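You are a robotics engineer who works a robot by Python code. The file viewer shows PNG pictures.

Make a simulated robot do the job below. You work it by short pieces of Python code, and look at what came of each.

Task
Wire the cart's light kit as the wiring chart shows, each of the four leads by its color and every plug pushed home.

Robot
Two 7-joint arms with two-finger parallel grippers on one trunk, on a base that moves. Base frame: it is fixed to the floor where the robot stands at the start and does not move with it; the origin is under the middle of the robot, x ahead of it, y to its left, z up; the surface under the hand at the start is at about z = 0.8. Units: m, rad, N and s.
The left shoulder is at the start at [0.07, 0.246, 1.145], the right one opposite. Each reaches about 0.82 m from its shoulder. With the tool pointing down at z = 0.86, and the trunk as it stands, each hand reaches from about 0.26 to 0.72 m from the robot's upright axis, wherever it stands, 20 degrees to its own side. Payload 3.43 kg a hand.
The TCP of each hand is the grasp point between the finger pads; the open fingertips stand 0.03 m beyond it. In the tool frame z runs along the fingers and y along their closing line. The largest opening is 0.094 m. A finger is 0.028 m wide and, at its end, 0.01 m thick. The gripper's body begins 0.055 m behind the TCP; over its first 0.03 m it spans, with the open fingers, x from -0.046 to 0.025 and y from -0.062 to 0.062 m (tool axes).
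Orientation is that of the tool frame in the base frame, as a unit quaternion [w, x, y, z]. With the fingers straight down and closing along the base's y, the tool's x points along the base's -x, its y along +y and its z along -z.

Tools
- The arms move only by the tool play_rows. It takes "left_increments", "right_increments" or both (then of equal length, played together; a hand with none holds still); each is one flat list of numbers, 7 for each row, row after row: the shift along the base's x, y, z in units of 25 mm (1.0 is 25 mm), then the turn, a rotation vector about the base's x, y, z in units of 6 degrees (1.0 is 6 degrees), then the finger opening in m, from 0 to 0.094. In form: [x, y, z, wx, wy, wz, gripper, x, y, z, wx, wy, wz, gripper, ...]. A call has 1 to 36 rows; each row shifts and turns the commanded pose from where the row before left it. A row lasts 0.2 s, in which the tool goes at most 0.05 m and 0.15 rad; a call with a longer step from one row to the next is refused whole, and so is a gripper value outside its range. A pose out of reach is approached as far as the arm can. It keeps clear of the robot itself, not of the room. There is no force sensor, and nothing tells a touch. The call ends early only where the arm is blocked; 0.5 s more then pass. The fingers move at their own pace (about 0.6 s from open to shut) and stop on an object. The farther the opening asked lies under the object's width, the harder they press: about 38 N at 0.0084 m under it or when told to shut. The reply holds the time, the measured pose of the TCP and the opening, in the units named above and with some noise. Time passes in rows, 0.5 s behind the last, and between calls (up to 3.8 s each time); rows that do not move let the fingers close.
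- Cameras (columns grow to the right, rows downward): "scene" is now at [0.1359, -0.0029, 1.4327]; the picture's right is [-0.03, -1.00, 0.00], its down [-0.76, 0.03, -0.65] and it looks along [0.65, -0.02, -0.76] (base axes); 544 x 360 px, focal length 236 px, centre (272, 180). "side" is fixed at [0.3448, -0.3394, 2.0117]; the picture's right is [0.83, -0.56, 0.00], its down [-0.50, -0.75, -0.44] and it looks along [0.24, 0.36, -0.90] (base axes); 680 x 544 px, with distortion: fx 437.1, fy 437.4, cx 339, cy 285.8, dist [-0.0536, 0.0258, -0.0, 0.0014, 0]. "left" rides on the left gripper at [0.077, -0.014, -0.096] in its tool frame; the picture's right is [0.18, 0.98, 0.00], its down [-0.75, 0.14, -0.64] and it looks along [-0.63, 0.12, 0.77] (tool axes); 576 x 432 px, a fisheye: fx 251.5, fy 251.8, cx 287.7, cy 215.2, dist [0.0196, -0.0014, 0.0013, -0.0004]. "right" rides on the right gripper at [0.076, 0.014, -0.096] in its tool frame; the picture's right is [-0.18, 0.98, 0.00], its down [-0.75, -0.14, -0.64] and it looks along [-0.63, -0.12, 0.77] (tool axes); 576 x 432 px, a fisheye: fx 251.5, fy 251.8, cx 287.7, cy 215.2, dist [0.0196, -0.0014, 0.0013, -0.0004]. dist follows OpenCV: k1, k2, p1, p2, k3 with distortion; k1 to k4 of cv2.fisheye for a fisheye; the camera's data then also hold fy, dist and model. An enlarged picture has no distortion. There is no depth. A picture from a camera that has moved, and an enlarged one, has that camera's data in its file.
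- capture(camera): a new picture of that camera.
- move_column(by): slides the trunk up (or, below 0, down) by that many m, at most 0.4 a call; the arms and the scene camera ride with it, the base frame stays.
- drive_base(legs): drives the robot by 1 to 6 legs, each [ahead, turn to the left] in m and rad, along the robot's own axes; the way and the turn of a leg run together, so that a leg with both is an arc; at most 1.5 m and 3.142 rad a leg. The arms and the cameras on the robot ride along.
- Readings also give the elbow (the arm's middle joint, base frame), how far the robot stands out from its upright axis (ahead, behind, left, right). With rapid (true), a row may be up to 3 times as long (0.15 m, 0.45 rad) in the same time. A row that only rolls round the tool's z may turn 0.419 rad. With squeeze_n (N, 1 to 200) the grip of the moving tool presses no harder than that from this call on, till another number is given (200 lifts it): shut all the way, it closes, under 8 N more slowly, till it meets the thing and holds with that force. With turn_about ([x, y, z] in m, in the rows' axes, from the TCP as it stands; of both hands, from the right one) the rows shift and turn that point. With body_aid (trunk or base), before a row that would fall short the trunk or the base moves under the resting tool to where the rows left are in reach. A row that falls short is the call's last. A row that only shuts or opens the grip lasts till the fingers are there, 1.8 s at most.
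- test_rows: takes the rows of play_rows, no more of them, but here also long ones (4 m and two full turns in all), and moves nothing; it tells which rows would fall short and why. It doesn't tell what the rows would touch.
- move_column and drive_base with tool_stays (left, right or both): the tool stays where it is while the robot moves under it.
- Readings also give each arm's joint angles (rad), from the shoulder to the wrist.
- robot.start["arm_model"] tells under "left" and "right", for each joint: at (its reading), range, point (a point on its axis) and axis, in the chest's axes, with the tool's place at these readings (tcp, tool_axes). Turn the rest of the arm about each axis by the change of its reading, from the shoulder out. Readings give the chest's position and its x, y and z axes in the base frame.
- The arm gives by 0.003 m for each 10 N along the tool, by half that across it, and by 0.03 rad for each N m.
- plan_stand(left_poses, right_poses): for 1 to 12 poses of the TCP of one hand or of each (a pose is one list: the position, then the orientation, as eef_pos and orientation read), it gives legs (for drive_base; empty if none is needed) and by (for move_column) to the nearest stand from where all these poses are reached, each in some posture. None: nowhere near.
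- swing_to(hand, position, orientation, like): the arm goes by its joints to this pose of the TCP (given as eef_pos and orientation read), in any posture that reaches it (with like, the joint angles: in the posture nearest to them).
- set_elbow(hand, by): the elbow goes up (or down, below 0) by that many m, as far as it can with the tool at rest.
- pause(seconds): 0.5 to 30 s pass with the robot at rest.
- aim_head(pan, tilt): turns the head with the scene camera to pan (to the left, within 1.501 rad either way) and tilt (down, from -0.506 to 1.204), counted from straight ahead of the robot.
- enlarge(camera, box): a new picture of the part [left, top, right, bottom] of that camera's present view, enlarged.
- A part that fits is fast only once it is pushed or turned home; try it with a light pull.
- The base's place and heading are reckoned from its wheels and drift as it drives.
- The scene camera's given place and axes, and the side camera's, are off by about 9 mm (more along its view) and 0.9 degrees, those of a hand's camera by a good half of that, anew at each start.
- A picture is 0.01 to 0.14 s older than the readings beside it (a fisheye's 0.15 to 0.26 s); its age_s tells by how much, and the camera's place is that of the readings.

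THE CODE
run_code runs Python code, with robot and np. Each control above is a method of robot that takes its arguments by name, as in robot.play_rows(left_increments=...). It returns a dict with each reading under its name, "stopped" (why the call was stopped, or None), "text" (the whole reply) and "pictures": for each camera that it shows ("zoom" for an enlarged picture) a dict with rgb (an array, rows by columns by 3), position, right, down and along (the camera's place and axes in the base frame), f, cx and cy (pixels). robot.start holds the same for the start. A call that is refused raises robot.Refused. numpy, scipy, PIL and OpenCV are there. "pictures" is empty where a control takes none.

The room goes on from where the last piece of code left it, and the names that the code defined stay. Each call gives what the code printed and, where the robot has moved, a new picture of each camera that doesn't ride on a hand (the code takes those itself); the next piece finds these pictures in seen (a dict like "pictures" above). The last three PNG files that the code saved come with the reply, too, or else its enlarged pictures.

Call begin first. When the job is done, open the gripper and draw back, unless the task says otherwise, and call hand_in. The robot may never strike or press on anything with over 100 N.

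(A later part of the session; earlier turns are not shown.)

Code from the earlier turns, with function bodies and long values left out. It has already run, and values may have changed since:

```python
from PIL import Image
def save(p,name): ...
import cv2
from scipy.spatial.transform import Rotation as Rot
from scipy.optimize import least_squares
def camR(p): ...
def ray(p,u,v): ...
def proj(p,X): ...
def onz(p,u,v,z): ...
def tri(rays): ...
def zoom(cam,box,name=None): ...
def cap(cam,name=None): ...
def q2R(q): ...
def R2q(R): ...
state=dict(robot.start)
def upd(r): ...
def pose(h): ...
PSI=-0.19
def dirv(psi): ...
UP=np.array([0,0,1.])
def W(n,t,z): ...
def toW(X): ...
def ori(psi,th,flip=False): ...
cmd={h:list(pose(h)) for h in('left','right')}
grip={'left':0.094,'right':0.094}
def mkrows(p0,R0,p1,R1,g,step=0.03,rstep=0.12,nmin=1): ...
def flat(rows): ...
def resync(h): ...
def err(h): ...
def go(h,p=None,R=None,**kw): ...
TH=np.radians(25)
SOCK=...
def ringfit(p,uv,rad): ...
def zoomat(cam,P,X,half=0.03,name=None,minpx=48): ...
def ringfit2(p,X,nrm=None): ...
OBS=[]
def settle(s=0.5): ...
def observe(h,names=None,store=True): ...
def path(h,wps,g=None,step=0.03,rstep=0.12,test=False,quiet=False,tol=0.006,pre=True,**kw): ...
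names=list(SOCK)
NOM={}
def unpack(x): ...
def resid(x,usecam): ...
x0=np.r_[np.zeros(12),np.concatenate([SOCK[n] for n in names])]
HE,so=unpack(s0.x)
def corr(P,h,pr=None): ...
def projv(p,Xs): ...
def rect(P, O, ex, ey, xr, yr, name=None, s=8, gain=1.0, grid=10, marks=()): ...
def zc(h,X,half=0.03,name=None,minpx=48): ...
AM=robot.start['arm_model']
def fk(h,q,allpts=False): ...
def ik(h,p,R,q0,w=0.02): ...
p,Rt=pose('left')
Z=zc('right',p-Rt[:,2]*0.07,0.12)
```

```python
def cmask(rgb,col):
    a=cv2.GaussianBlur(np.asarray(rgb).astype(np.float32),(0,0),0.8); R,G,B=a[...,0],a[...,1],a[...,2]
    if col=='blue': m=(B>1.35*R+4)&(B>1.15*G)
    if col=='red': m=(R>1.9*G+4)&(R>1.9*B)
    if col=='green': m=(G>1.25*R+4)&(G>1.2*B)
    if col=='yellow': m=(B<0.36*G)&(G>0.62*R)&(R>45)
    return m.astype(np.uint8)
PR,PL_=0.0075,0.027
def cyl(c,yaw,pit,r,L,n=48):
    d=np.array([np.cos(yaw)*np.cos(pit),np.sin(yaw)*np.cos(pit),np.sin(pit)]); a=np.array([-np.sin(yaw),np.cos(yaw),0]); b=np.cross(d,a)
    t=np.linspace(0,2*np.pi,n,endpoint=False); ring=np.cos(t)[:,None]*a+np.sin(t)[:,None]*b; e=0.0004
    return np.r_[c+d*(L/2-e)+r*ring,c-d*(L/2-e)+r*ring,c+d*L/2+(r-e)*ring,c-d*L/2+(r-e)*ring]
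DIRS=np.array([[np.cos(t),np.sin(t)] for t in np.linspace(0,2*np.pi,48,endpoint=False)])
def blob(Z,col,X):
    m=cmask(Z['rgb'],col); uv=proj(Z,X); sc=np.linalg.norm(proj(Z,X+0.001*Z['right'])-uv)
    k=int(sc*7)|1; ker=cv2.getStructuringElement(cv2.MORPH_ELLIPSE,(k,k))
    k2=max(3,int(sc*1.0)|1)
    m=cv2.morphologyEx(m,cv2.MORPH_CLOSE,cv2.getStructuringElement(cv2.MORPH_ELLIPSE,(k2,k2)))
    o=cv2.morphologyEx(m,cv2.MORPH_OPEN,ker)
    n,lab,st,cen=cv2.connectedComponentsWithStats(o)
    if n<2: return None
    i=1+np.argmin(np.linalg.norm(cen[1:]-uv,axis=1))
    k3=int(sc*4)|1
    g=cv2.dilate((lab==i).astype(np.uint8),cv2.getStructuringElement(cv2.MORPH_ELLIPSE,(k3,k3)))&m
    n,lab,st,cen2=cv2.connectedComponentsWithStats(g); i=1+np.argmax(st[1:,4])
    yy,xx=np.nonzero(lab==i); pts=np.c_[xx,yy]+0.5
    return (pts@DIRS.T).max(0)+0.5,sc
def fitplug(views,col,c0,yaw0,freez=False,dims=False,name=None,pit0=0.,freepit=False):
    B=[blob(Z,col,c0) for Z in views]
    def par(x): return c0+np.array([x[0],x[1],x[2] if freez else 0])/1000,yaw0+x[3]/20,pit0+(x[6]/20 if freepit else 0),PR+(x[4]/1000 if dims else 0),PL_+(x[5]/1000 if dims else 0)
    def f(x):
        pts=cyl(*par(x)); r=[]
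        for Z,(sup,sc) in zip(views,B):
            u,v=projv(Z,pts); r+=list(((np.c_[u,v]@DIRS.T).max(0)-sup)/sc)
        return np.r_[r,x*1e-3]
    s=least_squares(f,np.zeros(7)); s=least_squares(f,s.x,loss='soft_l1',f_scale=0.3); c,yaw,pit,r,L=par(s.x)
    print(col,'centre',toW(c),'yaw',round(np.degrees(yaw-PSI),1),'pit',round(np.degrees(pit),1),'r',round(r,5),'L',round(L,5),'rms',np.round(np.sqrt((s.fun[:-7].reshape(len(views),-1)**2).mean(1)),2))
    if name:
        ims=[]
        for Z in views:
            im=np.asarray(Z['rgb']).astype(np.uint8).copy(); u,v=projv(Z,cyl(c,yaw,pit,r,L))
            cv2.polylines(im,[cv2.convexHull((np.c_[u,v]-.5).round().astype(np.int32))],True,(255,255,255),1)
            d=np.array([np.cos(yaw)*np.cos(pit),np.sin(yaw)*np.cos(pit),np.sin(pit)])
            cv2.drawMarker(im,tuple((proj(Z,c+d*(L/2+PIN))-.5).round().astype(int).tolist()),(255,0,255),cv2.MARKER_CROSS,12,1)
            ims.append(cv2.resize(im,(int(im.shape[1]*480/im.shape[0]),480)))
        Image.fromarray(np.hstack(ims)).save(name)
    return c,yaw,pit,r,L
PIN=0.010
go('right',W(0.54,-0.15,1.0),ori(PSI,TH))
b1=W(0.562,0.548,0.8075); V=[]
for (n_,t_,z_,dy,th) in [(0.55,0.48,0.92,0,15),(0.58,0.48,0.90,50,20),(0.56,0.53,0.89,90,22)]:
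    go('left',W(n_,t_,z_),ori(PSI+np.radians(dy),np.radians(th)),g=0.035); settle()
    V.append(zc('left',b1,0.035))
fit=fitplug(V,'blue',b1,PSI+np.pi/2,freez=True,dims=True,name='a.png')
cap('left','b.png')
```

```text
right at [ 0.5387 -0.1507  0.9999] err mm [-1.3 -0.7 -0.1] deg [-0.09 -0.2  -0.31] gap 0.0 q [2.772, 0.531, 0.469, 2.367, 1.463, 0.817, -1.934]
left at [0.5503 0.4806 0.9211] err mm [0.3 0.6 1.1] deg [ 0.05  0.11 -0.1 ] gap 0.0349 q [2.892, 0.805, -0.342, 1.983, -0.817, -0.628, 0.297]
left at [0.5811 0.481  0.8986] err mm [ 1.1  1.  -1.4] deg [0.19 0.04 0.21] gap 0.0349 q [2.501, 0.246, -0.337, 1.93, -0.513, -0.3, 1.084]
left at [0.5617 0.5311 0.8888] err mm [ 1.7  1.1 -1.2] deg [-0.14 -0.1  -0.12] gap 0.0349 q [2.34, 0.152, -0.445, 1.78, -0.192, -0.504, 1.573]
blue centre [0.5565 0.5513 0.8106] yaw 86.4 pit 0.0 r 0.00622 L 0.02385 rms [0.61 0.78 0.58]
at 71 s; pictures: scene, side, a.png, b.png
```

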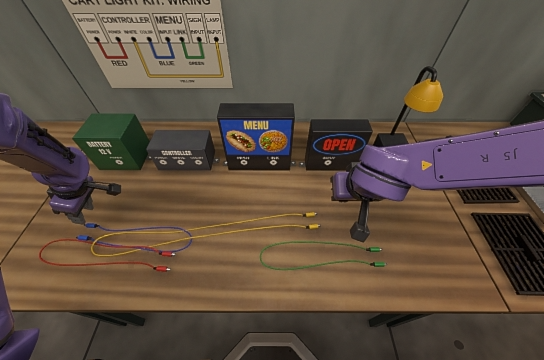

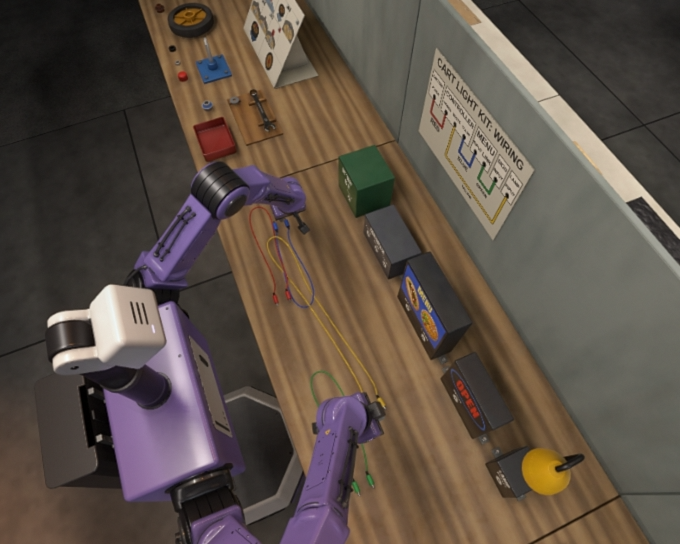

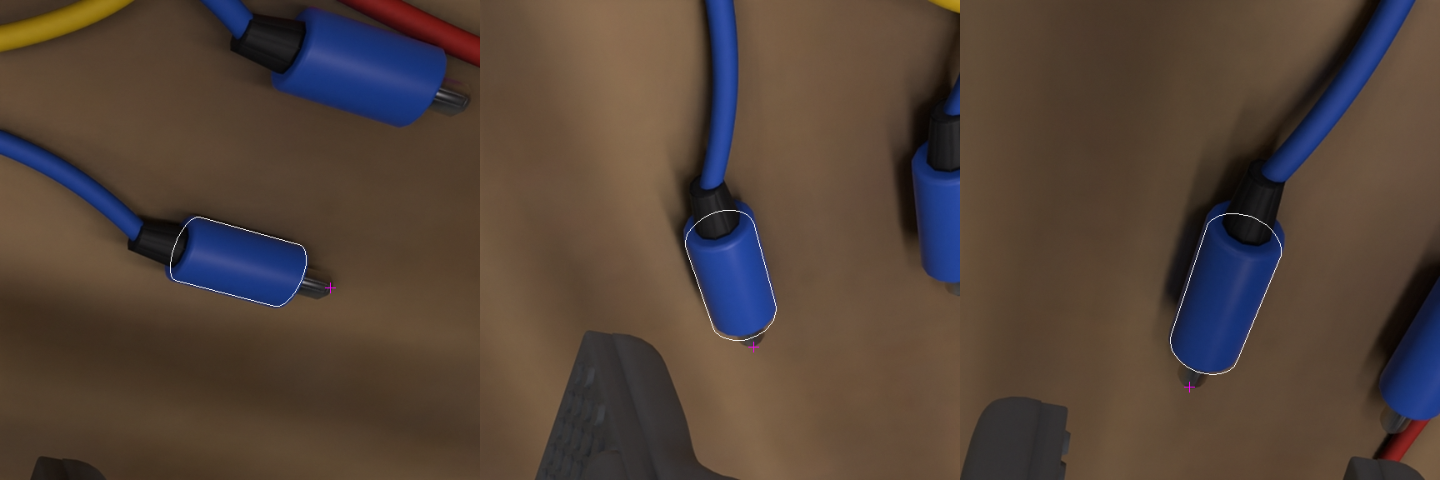

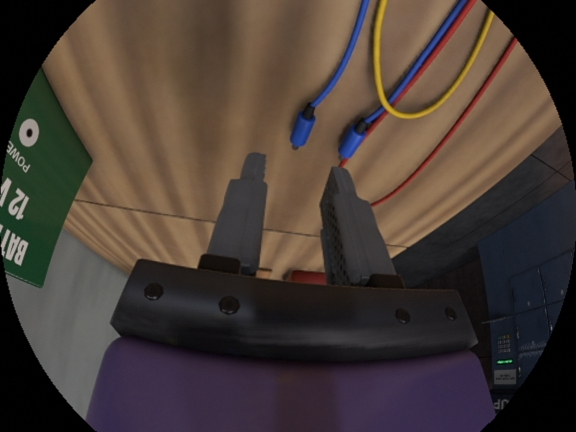

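```python
for i in range(4):
    settle(); P=cap('left'); p,Rt=pose('left'); print(p,P['position'],Rt.T@(P['position']-p),(fk('left',state['left_joint angles'])[0]-p)*1000,state['chest position'])
def resid2(x,w):
    he,so=unpack(x); r=[]
    for o in OBS:
        h=o['h']; Rc=o['cR']@NOM[h][1].T; pc=o['cp']-Rc@NOM[h][0]
        Rt=Rot.from_rotvec(w*Rot.from_matrix(Rc@o['R'].T).as_rotvec()).as_matrix()@o['R']; p=o['p']+w*(pc-o['p'])
        c=p+Rt@he[h][0]; d=Rt@he[h][1]@o['dc']; v=so[o['n']]-c
        r+=list(toW(v-d*(v@d))/0.0005)
    for i in range(2): r+=list(x[6*i:6*i+3]/0.005)+list(x[6*i+3:6*i+6]/0.01)
    S=np.array([toW(so[n]) for n in names])
    r+=list((S[:,2]-0.845)/0.0003)
    A=np.c_[np.ones(8),S[:,1]]; r+=list((S[:,0]-A@np.linalg.lstsq(A,S[:,0],rcond=None)[0])/0.0003)
    return np.array(r)
for w in (0,0.5,1):
    s=least_squares(resid2,x0,args=(w,),loss='soft_l1'); he,so=unpack(s.x)
    print(w,'rms',0.5*np.sqrt(np.mean(s.fun[:3*len(OBS)]**2)*3),s.x[:12].reshape(4,3)*1000)
    print(np.array([toW(so[n]) for n in names]).T)
```

```text
[0.6518 0.4155 0.889 ] [0.6457 0.3081 0.9498] [ 0.0762 -0.0148 -0.0961] [-0.6457  1.4031 -1.1165] [0.107, 0.0005, 1.1442]
[0.6517 0.4155 0.889 ] [0.6456 0.3081 0.9498] [ 0.0762 -0.0148 -0.0961] [-0.6201  1.4031 -1.0707] [0.1069, 0.0005, 1.1442]
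[0.6517 0.4155 0.889 ] [0.6456 0.3081 0.9499] [ 0.0762 -0.0148 -0.0962] [-0.6201  1.4031 -1.0707] [0.1069, 0.0005, 1.1442]
[0.6517 0.4155 0.889 ] [0.6456 0.3081 0.9499] [ 0.0762 -0.0148 -0.0962] [-0.6201  1.4031 -1.0707] [0.1069, 0.0005, 1.1442]
0 rms 0.7906614905240997 [[-1.5319 -1.8017  4.3441]
 [ 0.6568 -3.7948 -2.2944]
 [-9.9751  0.2127  8.624 ]
 [ 3.3401 -1.1711  2.0046]]
[[ 0.777   0.7773  0.7776  0.7775  0.7779  0.7781  0.7783  0.779 ]
 [ 0.5403  0.39    0.3299  0.2699  0.1147  0.0141 -0.1706 -0.391 ]
 [ 0.8449  0.8449  0.8449  0.8451  0.8452  0.8452  0.8451  0.845 ]]
0.5 rms 0.5383115841832923 [[ -0.9822  -2.5624   4.8739]
 [ -2.0369  -2.7681  -1.9309]
 [-10.7479   0.5569   8.6394]
 [  4.575   -1.4127   0.3227]]
[[ 0.7766  0.7771  0.7774  0.7775  0.778   0.7781  0.7787  0.7796]
 [ 0.5398  0.3897  0.3296  0.2694  0.1145  0.0143 -0.1703 -0.3906]
 [ 0.8449  0.8448  0.8449  0.8451  0.8451  0.8453  0.8451  0.8451]]
1 rms 0.6907221288311866 [[ -0.6987  -3.1195   5.3502]
 [ -4.079   -1.5357  -1.7598]
 [-11.8452   0.9633   8.578 ]
 [  6.5749  -1.7241  -1.2514]]
[[ 0.7766  0.7771  0.7774  0.7778  0.7783  0.7783  0.7792  0.7803]
 [ 0.5396  0.3898  0.3296  0.269   0.1144  0.0145 -0.1699 -0.3901]
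 [ 0.8447  0.8448  0.8448  0.845   0.845   0.8454  0.845   0.8453]]
at 73 s; pictures: scene, side
```

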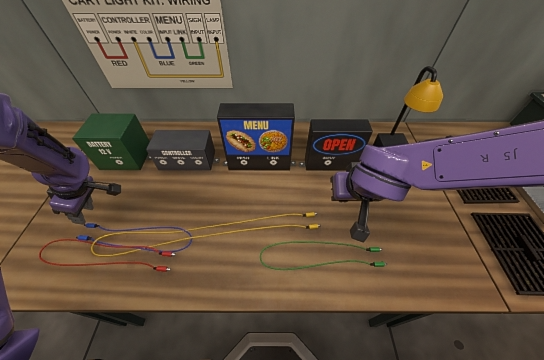

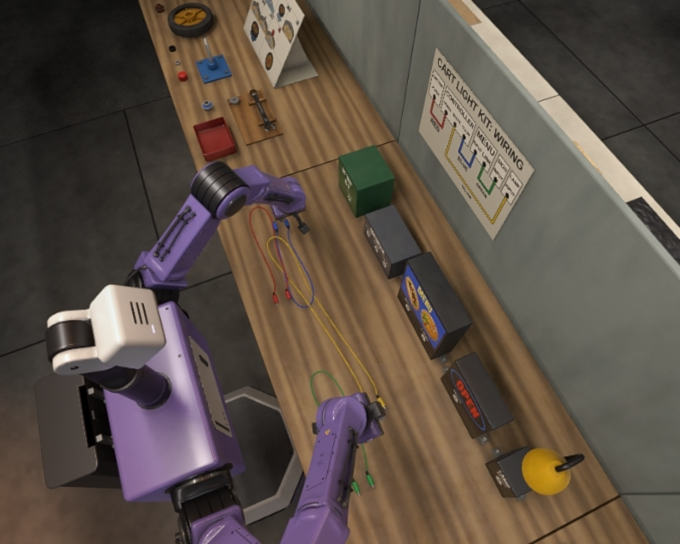

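```python
HEold=HE
s=least_squares(resid2,x0,args=(0.5,),loss='soft_l1'); HE,so=unpack(s.x)
for n in names: SOCK[n]=so[n].copy()
def bestpose(h,P):
    p,R=pose(h); Rc=camR(P)@NOM[h][1].T; pc=P['position']-Rc@NOM[h][0]
    Rt=Rot.from_rotvec(0.5*Rot.from_matrix(Rc@R.T).as_rotvec()).as_matrix()@R
    return (p+pc)/2,Rt
def corr(P,h,pr=None):
    p,Rt=pr if pr is not None else bestpose(h,P)
    Q=dict(P); Q['position']=p+Rt@HE[h][0]; M=Rt@HE[h][1]
    Q['right'],Q['down'],Q['along']=M.T; Q['tool']=(p,Rt)
    return Q
def bp(h): return bestpose(h,cap(h))
V2=[]
for Q in V:
    Rt=camR(Q)@HEold['left'][1].T; V2.append(corr(Q,'left',(Q['position']-Rt@HEold['left'][0],Rt)))
def blob(Z,col,X):
    m=cmask(Z['rgb'],col); uv=proj(Z,X); sc=np.linalg.norm(proj(Z,X+0.001*Z['right'])-uv)
    el=lambda k:cv2.getStructuringElement(cv2.MORPH_ELLIPSE,(max(3,int(k)|1),)*2)
    m=cv2.morphologyEx(m,cv2.MORPH_CLOSE,el(sc*0.8))
    o=cv2.morphologyEx(m,cv2.MORPH_OPEN,el(sc*7))
    n,lab,st,cen=cv2.connectedComponentsWithStats(o)
    if n<2: return None
    i=1+np.argmin(np.linalg.norm(cen[1:]-uv,axis=1))
    core=(lab==i).astype(np.uint8)
    g=cv2.dilate(core,el(sc*14))&m
    n,lab,st,cen2=cv2.connectedComponentsWithStats(g); i=1+np.argmax(st[1:,4])
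    yy,xx=np.nonzero(lab==i); pts=np.c_[xx,yy]+0.5
    return (pts@DIRS.T).max(0)+0.5,sc
PR,PL_=0.0065,0.025
fit=fitplug(V2,'blue',W(0.5565,0.551,0.807),PSI+np.pi/2,freez=True,dims=True,name='a.png')
def fingerview(h,name,half=0.035):
    p,Rt=bp(h); Z=zc(h,p+Rt@[0.0,0,0.028],half); g=state[h+'_finger_gap']/2
    im=(255*(np.asarray(Z['rgb'])/255.)**(1/1.5)).astype(np.uint8)
    for sg in(-1,1):
        pts=np.array([proj(Z,p+Rt@[x,sg*g,z]) for x,z in[(0.014,0.0),(0.014,0.03),(-0.014,0.03),(-0.014,0.0)]])
        cv2.polylines(im,[(pts-.5).round().astype(np.int32)],False,(0,255,255),1)
    Image.fromarray(im).save(name); return Z
fingerview('left','b.png'); fingerview('right','c.png')
```

```text
blue centre [0.5569 0.5514 0.8058] yaw 86.7 pit 0.0 r 0.00634 L 0.02587 rms [0.22 0.34 0.23]
at 73 s; pictures: a.png, b.png, c.png
```

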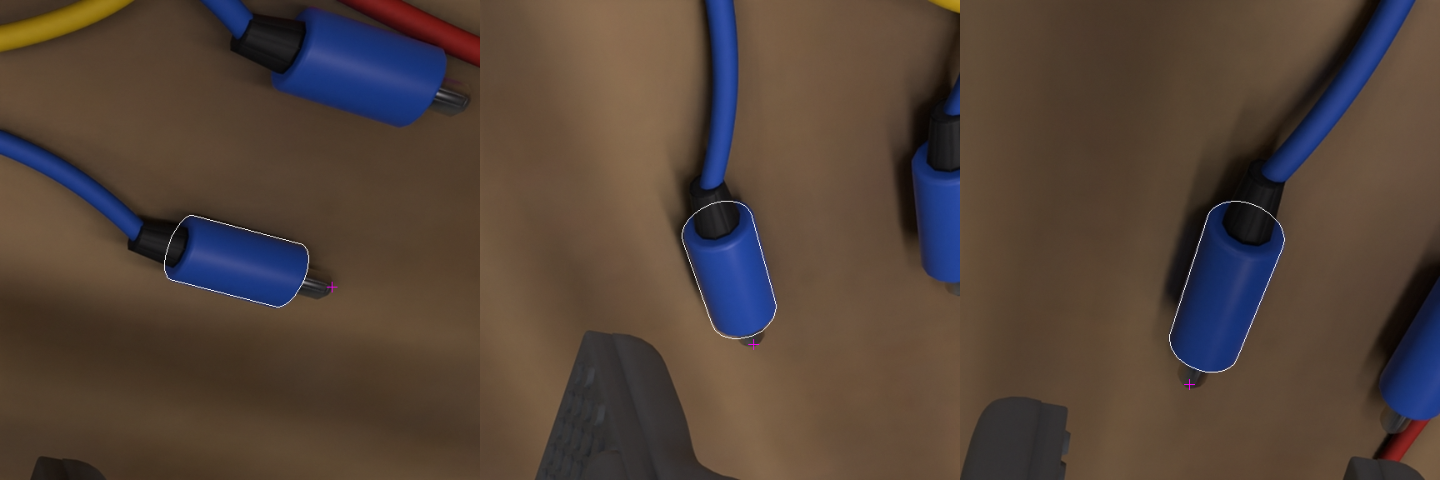

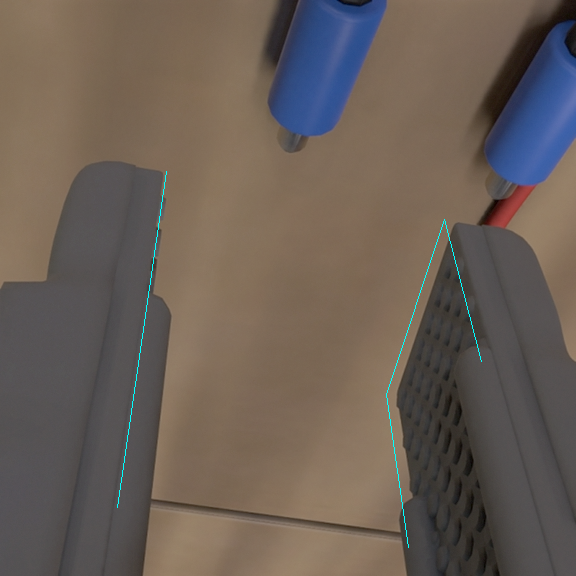

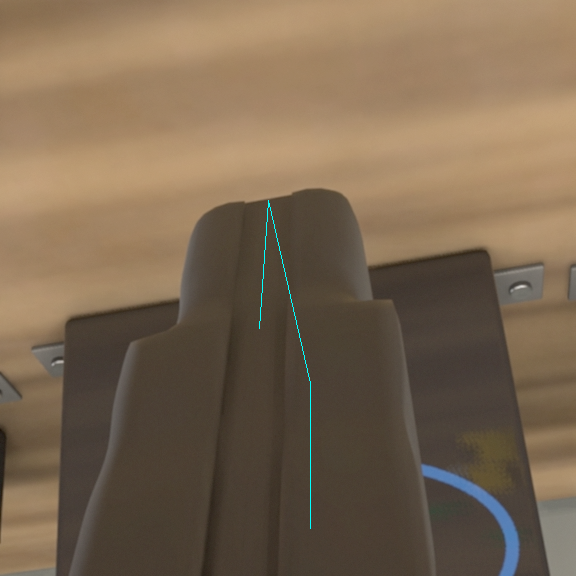

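```python
PR,PL_=0.0065,0.026; ZT=0.800; PSIN=PSI+0.003; NN=dirv(PSIN); TT=dirv(PSIN+np.pi/2)
def grasp_pose(c,yaw,th,h0=0.001,margin=0.002,zt=ZT):
    d=dirv(yaw); R=ori(yaw,th); K=c+d*(0.013-margin-0.028*np.cos(th)); K[2]=zt+h0
    return K-R@np.array([0.014,0,0.03]),R
def perr(h,p,R):
    a,b=bp(h); return p-a,Rot.from_matrix(R@b.T).as_rotvec()
def nudge(h,dp=np.zeros(3),dr=np.zeros(3),**kw):
    return go(h,cmd[h][0]+dp,Rot.from_rotvec(dr).as_matrix()@cmd[h][1],**kw)
def rel(h,p,R,**kw):
    dp,dr=perr(h,p,R); return nudge(h,dp,dr,**kw)
def showerr(h,p,R):
    dp,dr=perr(h,p,R); print('   left to go mm',np.round(toW(dp)*1000,1),'deg',np.round(np.degrees(toW(dr)),2))
c,yaw=fit[0].copy(),fit[1]; c[2]=0.8065; th=np.radians(22)
gp,gR=grasp_pose(c,yaw,th)
go('left',gp+UP*0.025,gR,g=0.03); settle()
Z=zc('left',c,0.035)
fit=fitplug([Z],'blue',c,yaw,name='a.png')
gp,gR=grasp_pose(fit[0],fit[1],th)
rel('left',gp+UP*0.005,gR,step=0.01); settle(); showerr('left',gp,gR)
Z=fingerview('left','b.png')
```

```text
left at [0.5588 0.5382 0.8576] err mm [ 2.7  0.  -1.5] deg [-0.23  0.02 -0.03] gap 0.0297 q [2.265, 0.183, -0.443, 1.765, -0.236, -0.405, 1.517]
blue centre [0.5571 0.5501 0.8065] yaw 87.1 pit 0.0 r 0.0065 L 0.026 rms [0.31]
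left at [0.556  0.5377 0.8407] err mm [2.2 0.6 0.5] deg [-0.34  0.4   0.06] gap 0.0297 q [2.208, 0.183, -0.436, 1.744, -0.229, -0.38, 1.525]
   left to go mm [ 0.3 -1.1 -5.7] deg [ 0.1  -0.46 -0.09]
at 76 s; pictures: scene, side, a.png, b.png
```

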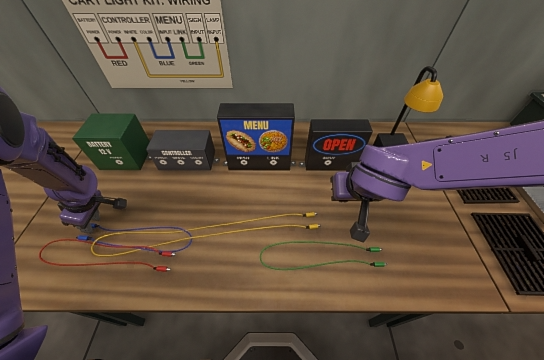

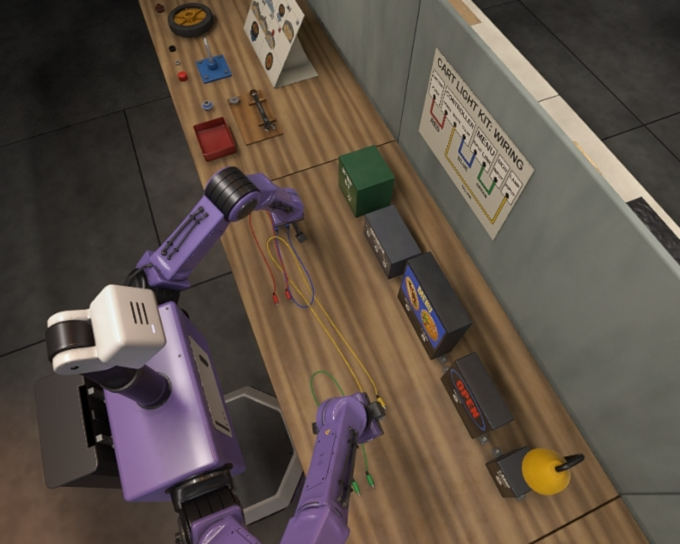

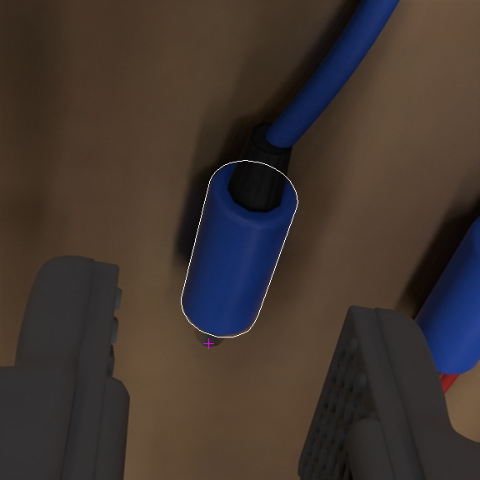

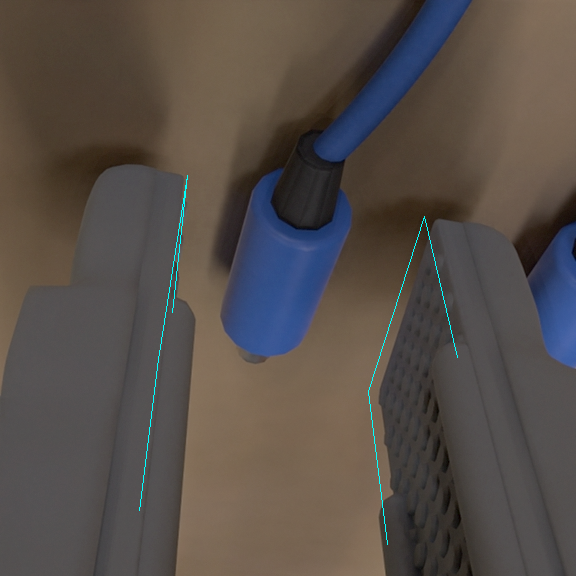

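```python
def hold(h,g,n=1,**kw):
    r=upd(robot.play_rows(**{h+'_increments':flat([[0,0,0,0,0,0,g]]*n)},**kw)); grip[h]=g
    if r['stopped']: print(r['text'])
    print(h,'gap',state[h+'_finger_gap']); return r
dp,dr=perr('left',gp,gR); nudge('left',dp,dr*0.5,step=0.005); settle(); showerr('left',gp,gR)
Z=zc('left',c,0.03); fitplug([Z],'blue',c,yaw)
hold('left',0.0,3,squeeze_n=30)
Z=fingerview('left','a.png')
nudge('left',UP*0.04,step=0.01); settle(); print(state['left_finger_gap'])
Z=fingerview('left','b.png')
```

```text
left at [0.5567 0.5391 0.8328] err mm [ 2.6  3.1 -1.7] deg [-0.26  0.06  0.07] gap 0.0297 q [2.194, 0.183, -0.436, 1.744, -0.23, -0.356, 1.524]
   left to go mm [ 0.7 -1.9  1.4] deg [ 0.09  0.04 -0.07]
blue centre [0.5567 0.5503 0.8065] yaw 87.3 pit 0.0 r 0.0065 L 0.026 rms [0.38]
left gap 0.0115
left at [0.5557 0.5362 0.8755] err mm [1.6 0.2 1. ] deg [-0.02 -0.    0.06] gap 0.0115 q [2.311, 0.162, -0.456, 1.796, -0.211, -0.426, 1.508]
0.0115
at 80 s; pictures: scene, side, a.png, b.png
```

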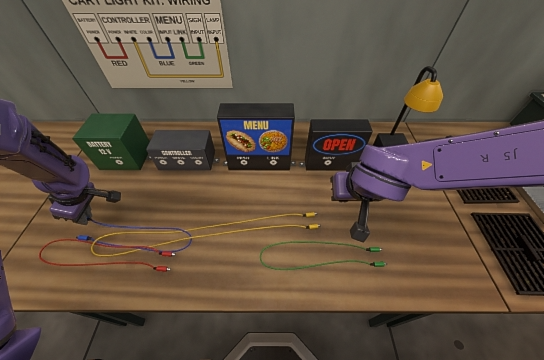

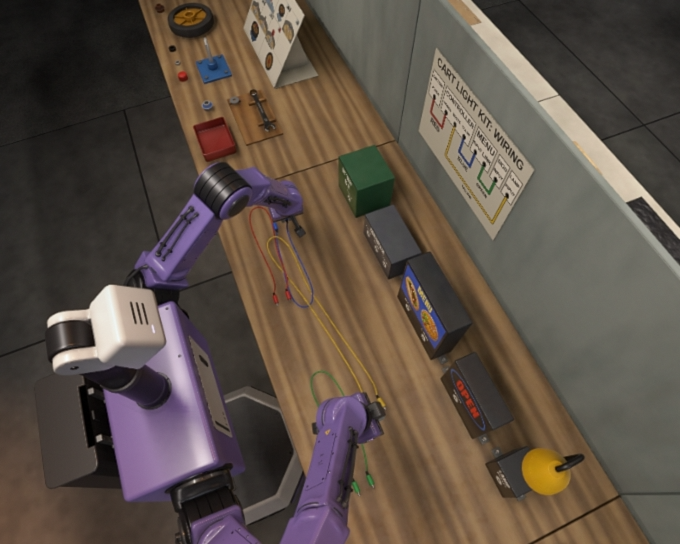

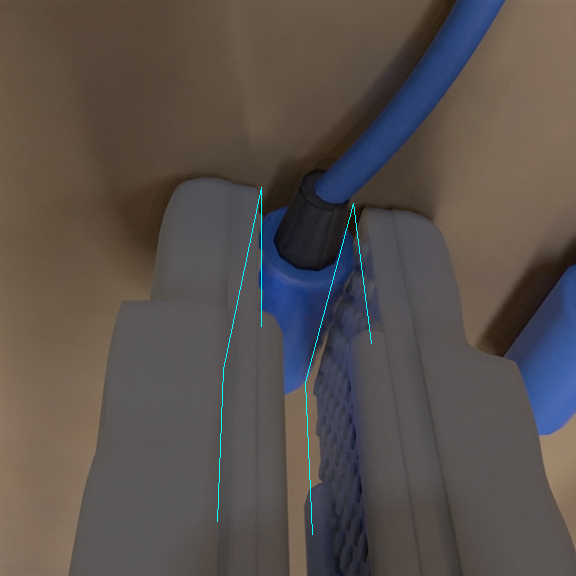

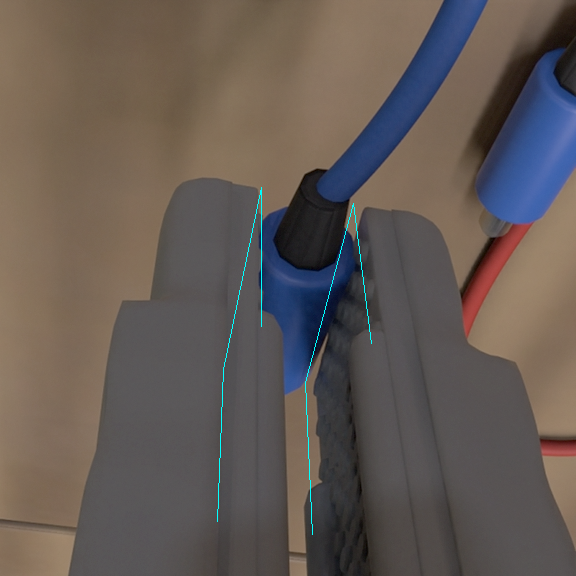

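```python
path('left',[(W(0.60,0.44,0.89),ori(PSI+np.radians(50),th)),(W(0.65,0.28,0.885),ori(PSIN+np.radians(10),th)),(W(0.68,0.15,0.878),ori(PSIN,th))],step=0.02,rstep=0.1)
path('right',[(W(0.62,-0.13,0.93),ori(PSI+np.radians(25),TH)),(W(0.68,-0.11,0.865),ori(PSI+np.radians(35),TH))])
settle()
cap('right','a.png')
def sideview(h,o,name,xr=(-30,45),yr=(-25,25),s=10,gain=1.3,ref=None):
    p,Rt=bp(h); O=p+Rt@np.array([0.014,0,0.03]); 
    d=np.cross(Rt[:,1],UP); d/=np.linalg.norm(d); up=np.cross(d,Rt[:,1])
    Z=zc(o,O+d*0.02+UP*0.005,0.035)
    rect(Z,O,d,up,xr,yr,name,s=s,gain=gain,grid=5)
    return Z,O,d,up
Z,O,d,up=sideview('left','right','b.png',xr=(-20,50),yr=(-15,30)); save(Z,'c.png'); print(d,up)
```

```text
left at [0.6816 0.1512 0.8769] err mm [ 1.6  1.2 -1.1] deg [0.3  0.27 0.02] gap 0.0115 q [2.285, -0.105, 0.248, 1.686, -0.663, -0.347, 0.991]
right at [ 0.6798 -0.1091  0.866 ] err mm [-0.2  0.9  1. ] deg [-0.26 -0.12 -0.43] gap 0.0 q [2.056, 0.456, 0.613, 1.712, 1.628, 0.517, -2.793]
[ 0.9823 -0.1872  0.    ] [-0.0006 -0.003   1.    ]
at 88 s; pictures: scene, side, a.png, b.png, c.png
```

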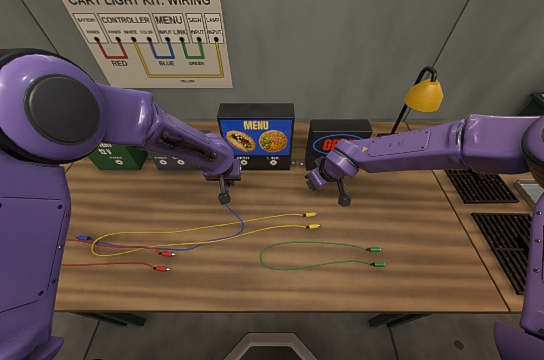

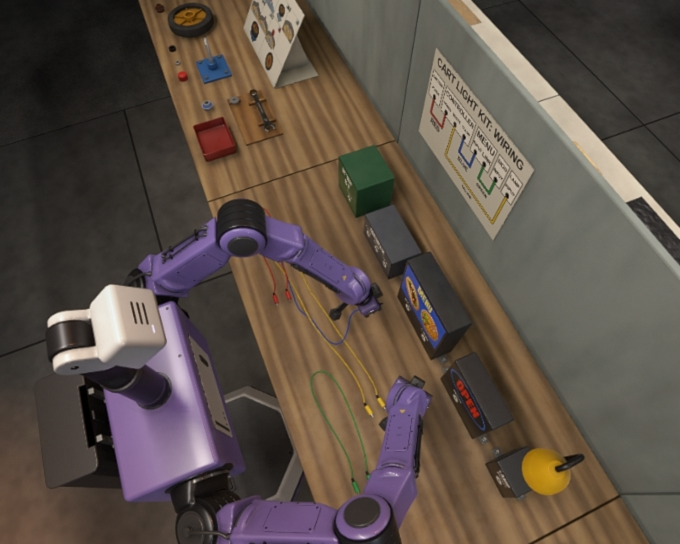

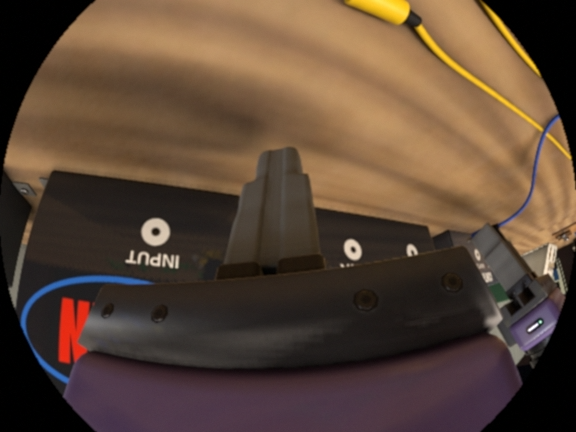

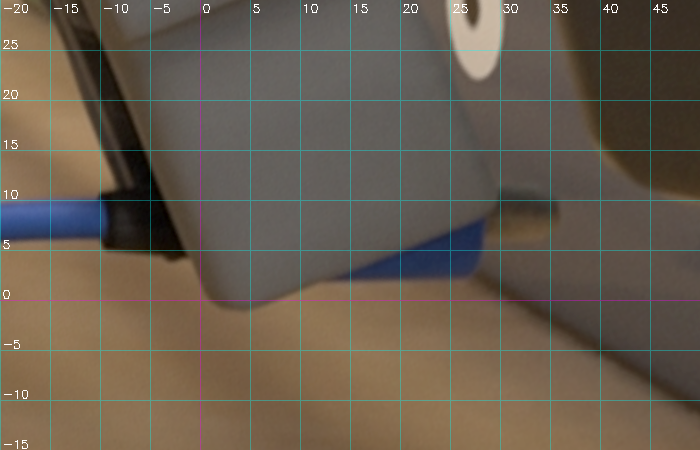

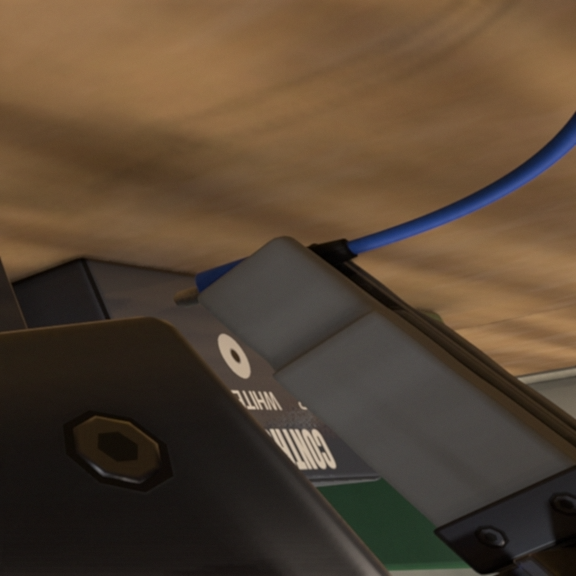

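```python
def ringmeas(h,n,name=None):
    X=SOCK[n]; Z=zc(h,X,0.025,name); f=ringfit2(Z,X,NN)
    if f is None: print(h,n,'ring not found'); return None
    print(h,n,'ring off mm',np.round(toW(f[1]-X)*1000,2),'r',round(f[2]*1000,2)); return f[1]
def plugmodel(Z,tip,d,im,col=(255,255,255)):
    a=np.cross(UP,d); a/=np.linalg.norm(a); b=np.cross(d,a); t=np.linspace(0,2*np.pi,40)
    for s,r in[(0.0015,0.00275),(0.010,0.0065),(0.036,0.0065),(0.036,0.004),(0.046,0.0025)]:
        u,v=projv(Z,tip-d*s+r*(np.cos(t)[:,None]*a+np.sin(t)[:,None]*b))
        cv2.polylines(im,[((np.c_[u,v]-.5)*8).round().astype(np.int32)],False,col,1,cv2.LINE_AA,3)
def ownview(h,tipT,dT,name):
    p,Rt=bp(h); Z=zc(h,p+Rt@(tipT-dT*0.025),0.02)
    im=(255*(np.asarray(Z['rgb'])/255.)**(1/1.6)).astype(np.uint8); plugmodel(Z,p+Rt@tipT,Rt@dT,im)
    Image.fromarray(im).save(name); return Z
def inhand(th,fw,upp,lat=0.,pit=0.):
    R=ori(0,th); d=R.T@dirv(0); u=R.T@UP
    return np.array([0.014,lat,0.03])+d*fw+u*upp, d*np.cos(pit)+u*np.sin(pit)
tipT,dT=inhand(th,0.036,0.0075)
ownview('left',tipT,dT,'a.png')
X=ringmeas('left','min','b.png')
go('right',W(0.685,-0.10,0.865),ori(PSI+np.radians(33),np.radians(35))); settle()
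ringmeas('right','min','c.png')
```

```text
left min ring off mm [-0.    0.63 -0.2 ] r 10.95
right at [ 0.6853 -0.1014  0.8645] err mm [ 0.3 -1.4 -0.5] deg [ 0.1  -0.06 -0.09] gap 0.0 q [2.08, 0.429, 0.532, 1.782, 1.1, 0.291, -2.108]
right min ring off mm [ 0.   -0.31 -0.44] r 10.97
at 89 s; pictures: scene, side, a.png, b.png, c.png
```

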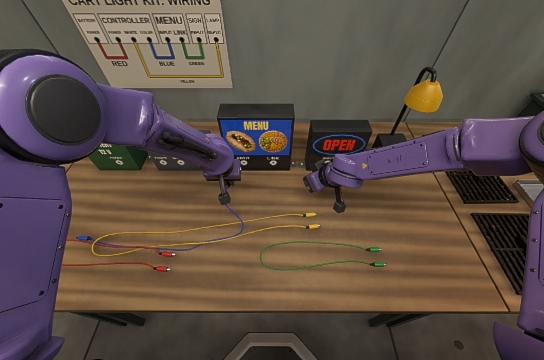

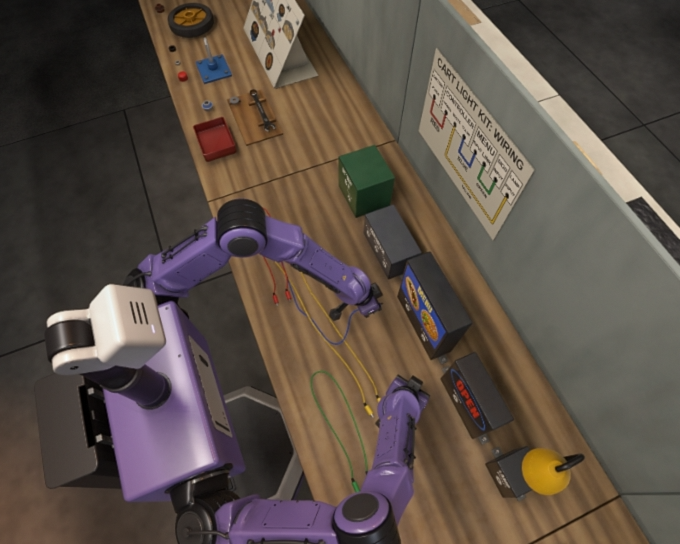

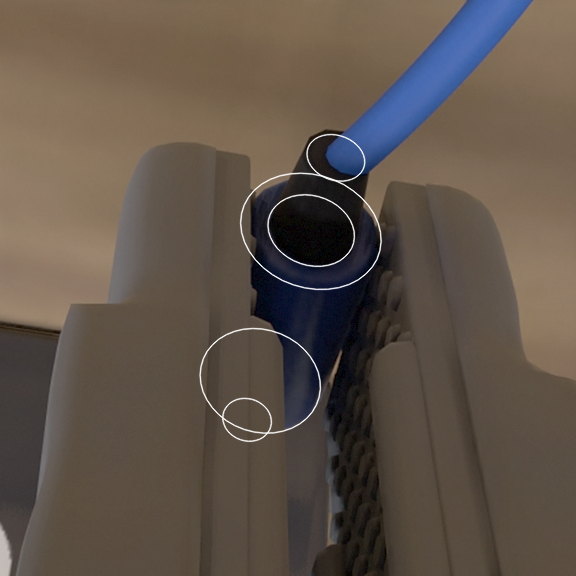

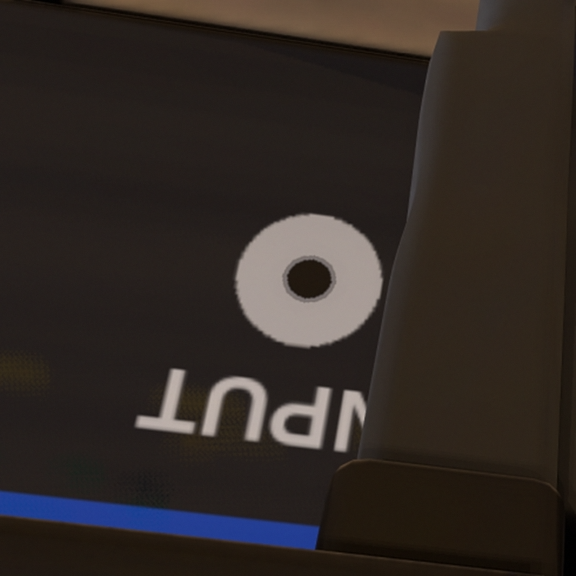

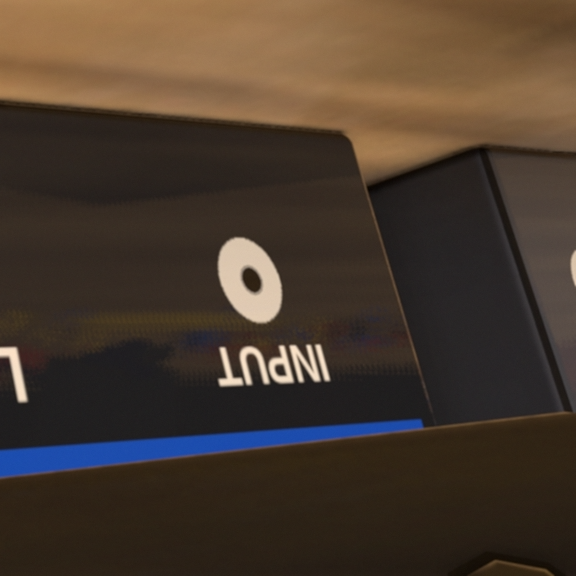

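```python
def insert_pose(n,tipT,dT,gap,off=(0,0)):
    # tool pose that puts the pin tip 'gap' before the socket, plug axis along the normal
    ang=np.arctan2(-dT[0],dT[2])  # angle between tool z and the plug axis
    R=ori(PSIN,np.pi/2-ang)
    return SOCK[n]-NN*gap+TT*off[0]+UP*off[1]-R@tipT,R
def tipnow(h,n):
    p,R=bp(h); v=p+R@tipT-SOCK[n]; d=R@dT
    print('   tip-socket mm (n,t,z)',np.round(np.array([v@NN,v@TT,v[2]])*1000,2),'yaw',round(np.degrees(np.arctan2(d@TT,d@NN)),2),'pitch',round(np.degrees(np.arcsin(d[2])),2)); return v
def sockview(o,n,name,gain=1.5,xr=(-40,15),yr=(-18,18),s=14):
    X=SOCK[n]; Z=zc(o,X-NN*0.012,0.03)
    f=ringfit2(Z,X,NN)
    if f is not None:
        print('   ring off',np.round(toW(f[1]-X)*1000,2)); RO[(o,n)]=f[1]
    return rect(Z,RO.get((o,n),X),NN,UP,xr,yr,name,s=s,gain=gain,grid=5),Z
RO={}
RO[('right','min')]=ringmeas('right','min')
p,R=insert_pose('min',tipT,dT,0.015); rel('left',p,R,step=0.015); settle(); tipnow('left','min')
p,R=insert_pose('min',tipT,dT,0.004); rel('left',p,R,step=0.005); settle(); tipnow('left','min')
_,Z=sockview('right','min','a.png')
ownview('left',tipT,dT,'b.png')
D=seen['side']; uv=proj(D,SOCK['min']); zoom('side',[uv[0]-50,uv[1]-40,uv[0]+50,uv[1]+40],'c.png')
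```

```text
right min ring off mm [ 0.   -0.31 -0.44] r 10.97
left at [0.7257 0.1142 0.8695] err mm [-0.4  1.4 -2.5] deg [-0.07 -0.07  0.06] gap 0.0114 q [2.129, -0.129, 0.305, 1.415, -0.588, -0.494, 0.974]
   tip-socket mm (n,t,z) [-16.88   0.21  -0.65] yaw 0.02 pitch 0.24
left at [0.7395 0.1142 0.8703] err mm [ 0.5  1.6 -2.5] deg [ 0.27 -0.14 -0.04] gap 0.0114 q [2.093, -0.12, 0.318, 1.342, -0.569, -0.548, 0.953]
   tip-socket mm (n,t,z) [-3.73  0.1  -0.27] yaw -0.02 pitch 0.12
at 93 s; pictures: scene, side, a.png, b.png, c.png
```

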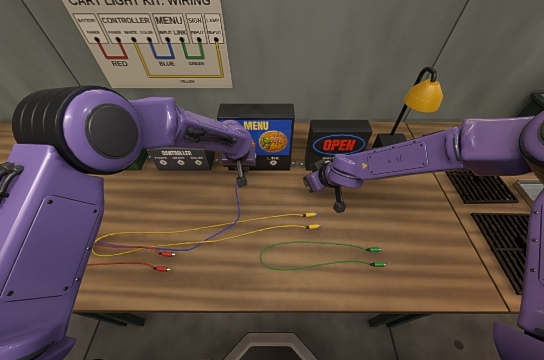

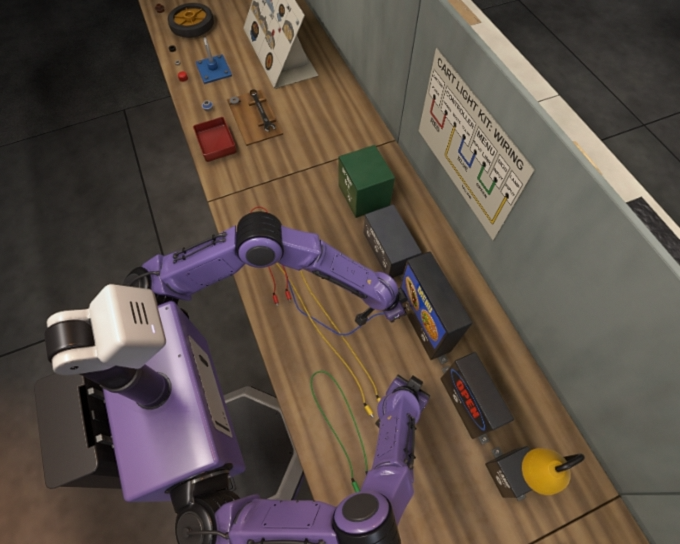

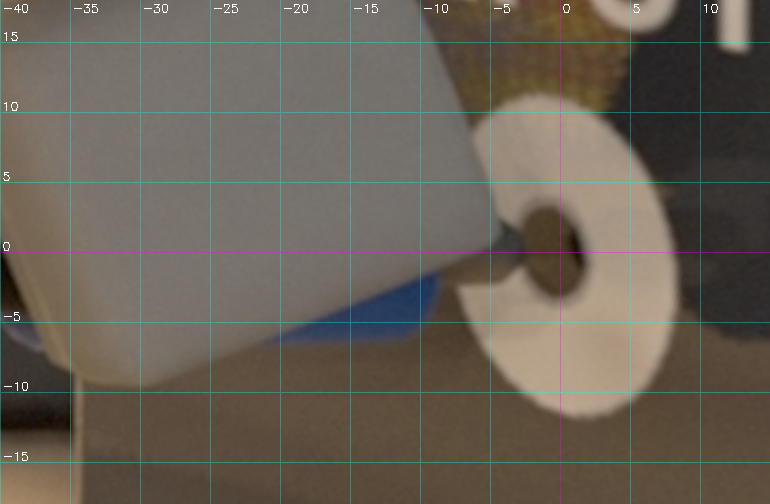

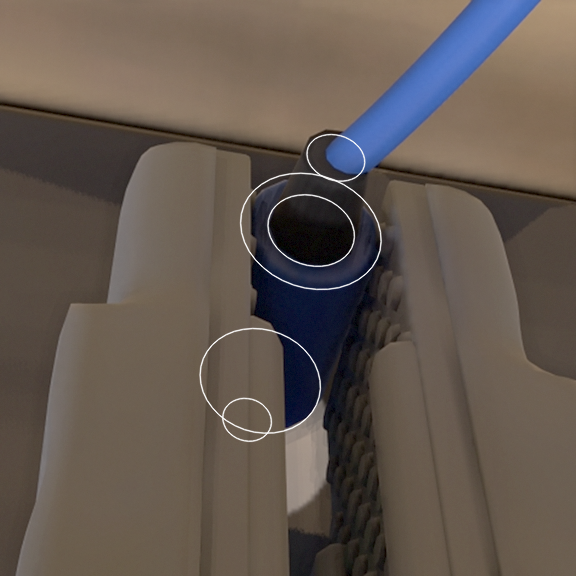

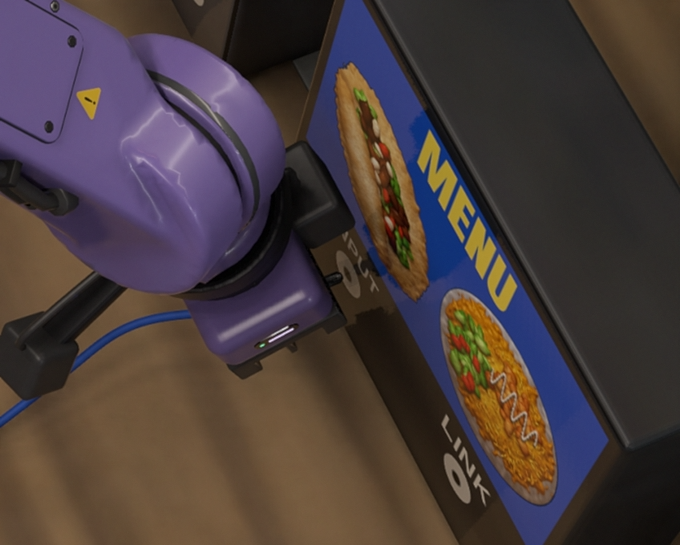

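```python
def feed(h,dist,step=0.002,**kw):
    return nudge(h,NN*dist,step=step,tol=0.012,**kw)
feed('left',0.004); settle(); tipnow('left','min'); sockview('right','min','a.png')
feed('left',0.004); settle(); tipnow('left','min'); sockview('right','min','b.png')
ownview('left',tipT,dT,'c.png')
```

```text
left at [0.7429 0.1143 0.8715] err mm [-0.1  1.7 -1.3] deg [ 0.28 -0.03 -0.15] gap 0.0115 q [2.079, -0.115, 0.323, 1.316, -0.562, -0.567, 0.942]
   tip-socket mm (n,t,z) [0.32 0.13 1.26] yaw -0.03 pitch 0.06
left at [0.7461 0.1148 0.8712] err mm [-1.   2.2 -1.6] deg [ 0.26 -0.03 -0.04] gap 0.0115 q [2.068, -0.113, 0.326, 1.297, -0.555, -0.581, 0.937]
   tip-socket mm (n,t,z) [3.12 0.56 0.97] yaw -0.01 pitch -0.05
at 95 s; pictures: scene, side, a.png, b.png, c.png
```

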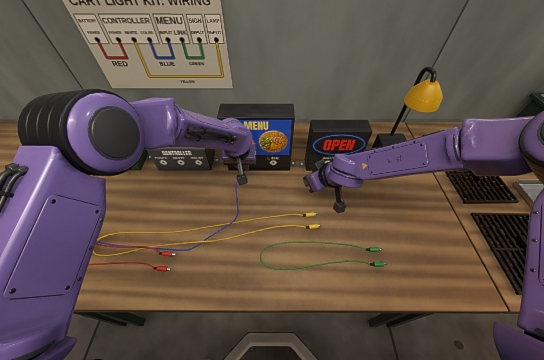

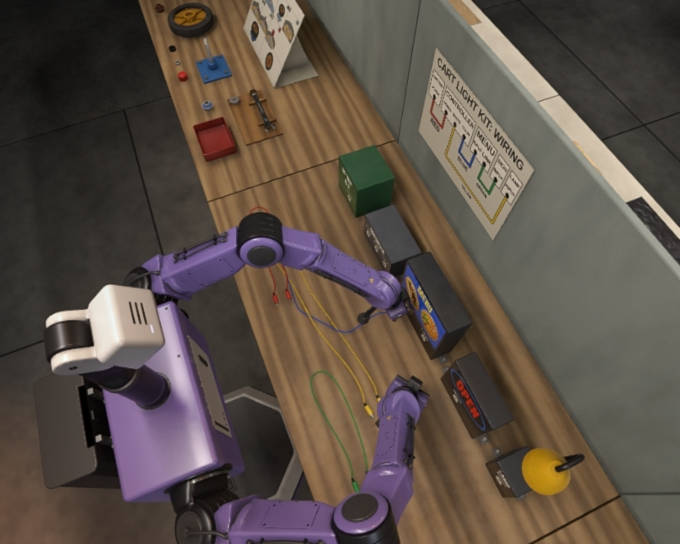

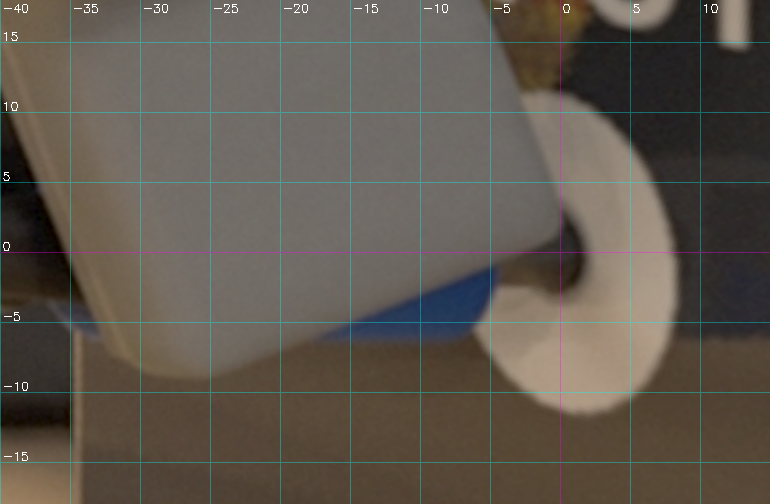

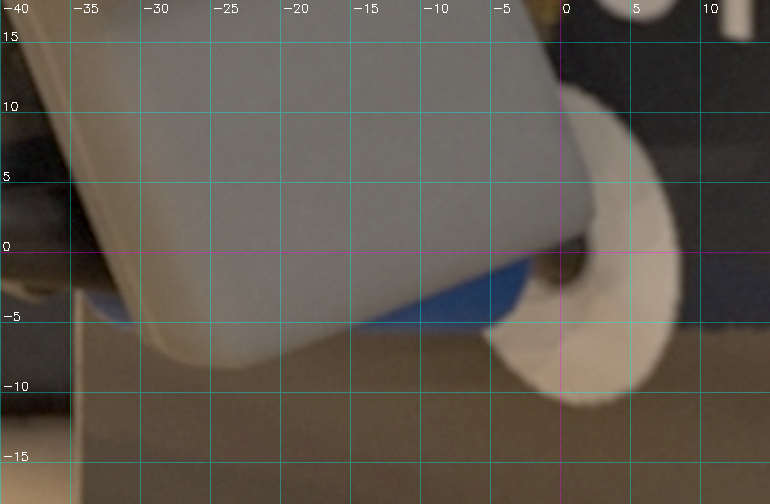

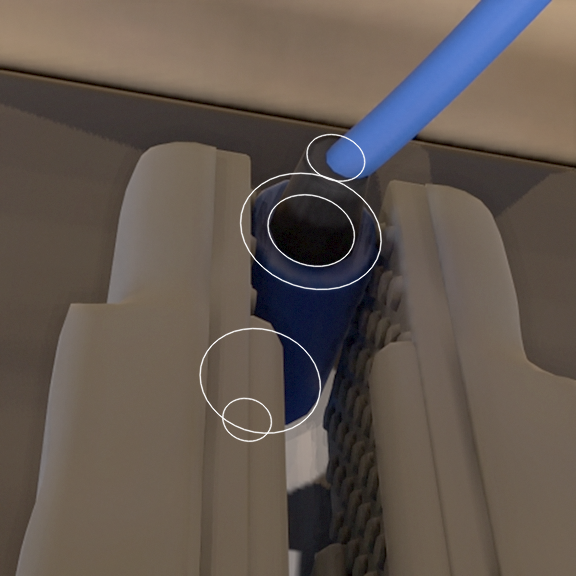

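```python
nudge('left',NN*0.005-UP*0.0007-TT*0.0002,step=0.002,tol=0.012); settle(); tipnow('left','min'); sockview('right','min','a.png')
feed('left',0.004); settle(); tipnow('left','min'); sockview('right','min','b.png')
ownview('left',tipT,dT,'c.png')
```

```text
left at [0.7486 0.1143 0.8729] err mm [-3.5  1.9  0.8] deg [ 0.34  0.34 -0.01] gap 0.0115 q [2.054, -0.112, 0.332, 1.271, -0.543, -0.604, 0.93]
   tip-socket mm (n,t,z) [4.94 0.18 1.4 ] yaw 0.13 pitch -0.32
left at [0.7527 0.1142 0.8718] err mm [-3.4  1.8 -0.3] deg [ 0.35  0.23 -0.01] gap 0.0115 q [2.04, -0.108, 0.337, 1.246, -0.539, -0.616, 0.92]
   tip-socket mm (n,t,z) [9.   0.44 0.81] yaw -0.03 pitch -0.34
at 98 s; pictures: scene, side, a.png, b.png, c.png
```

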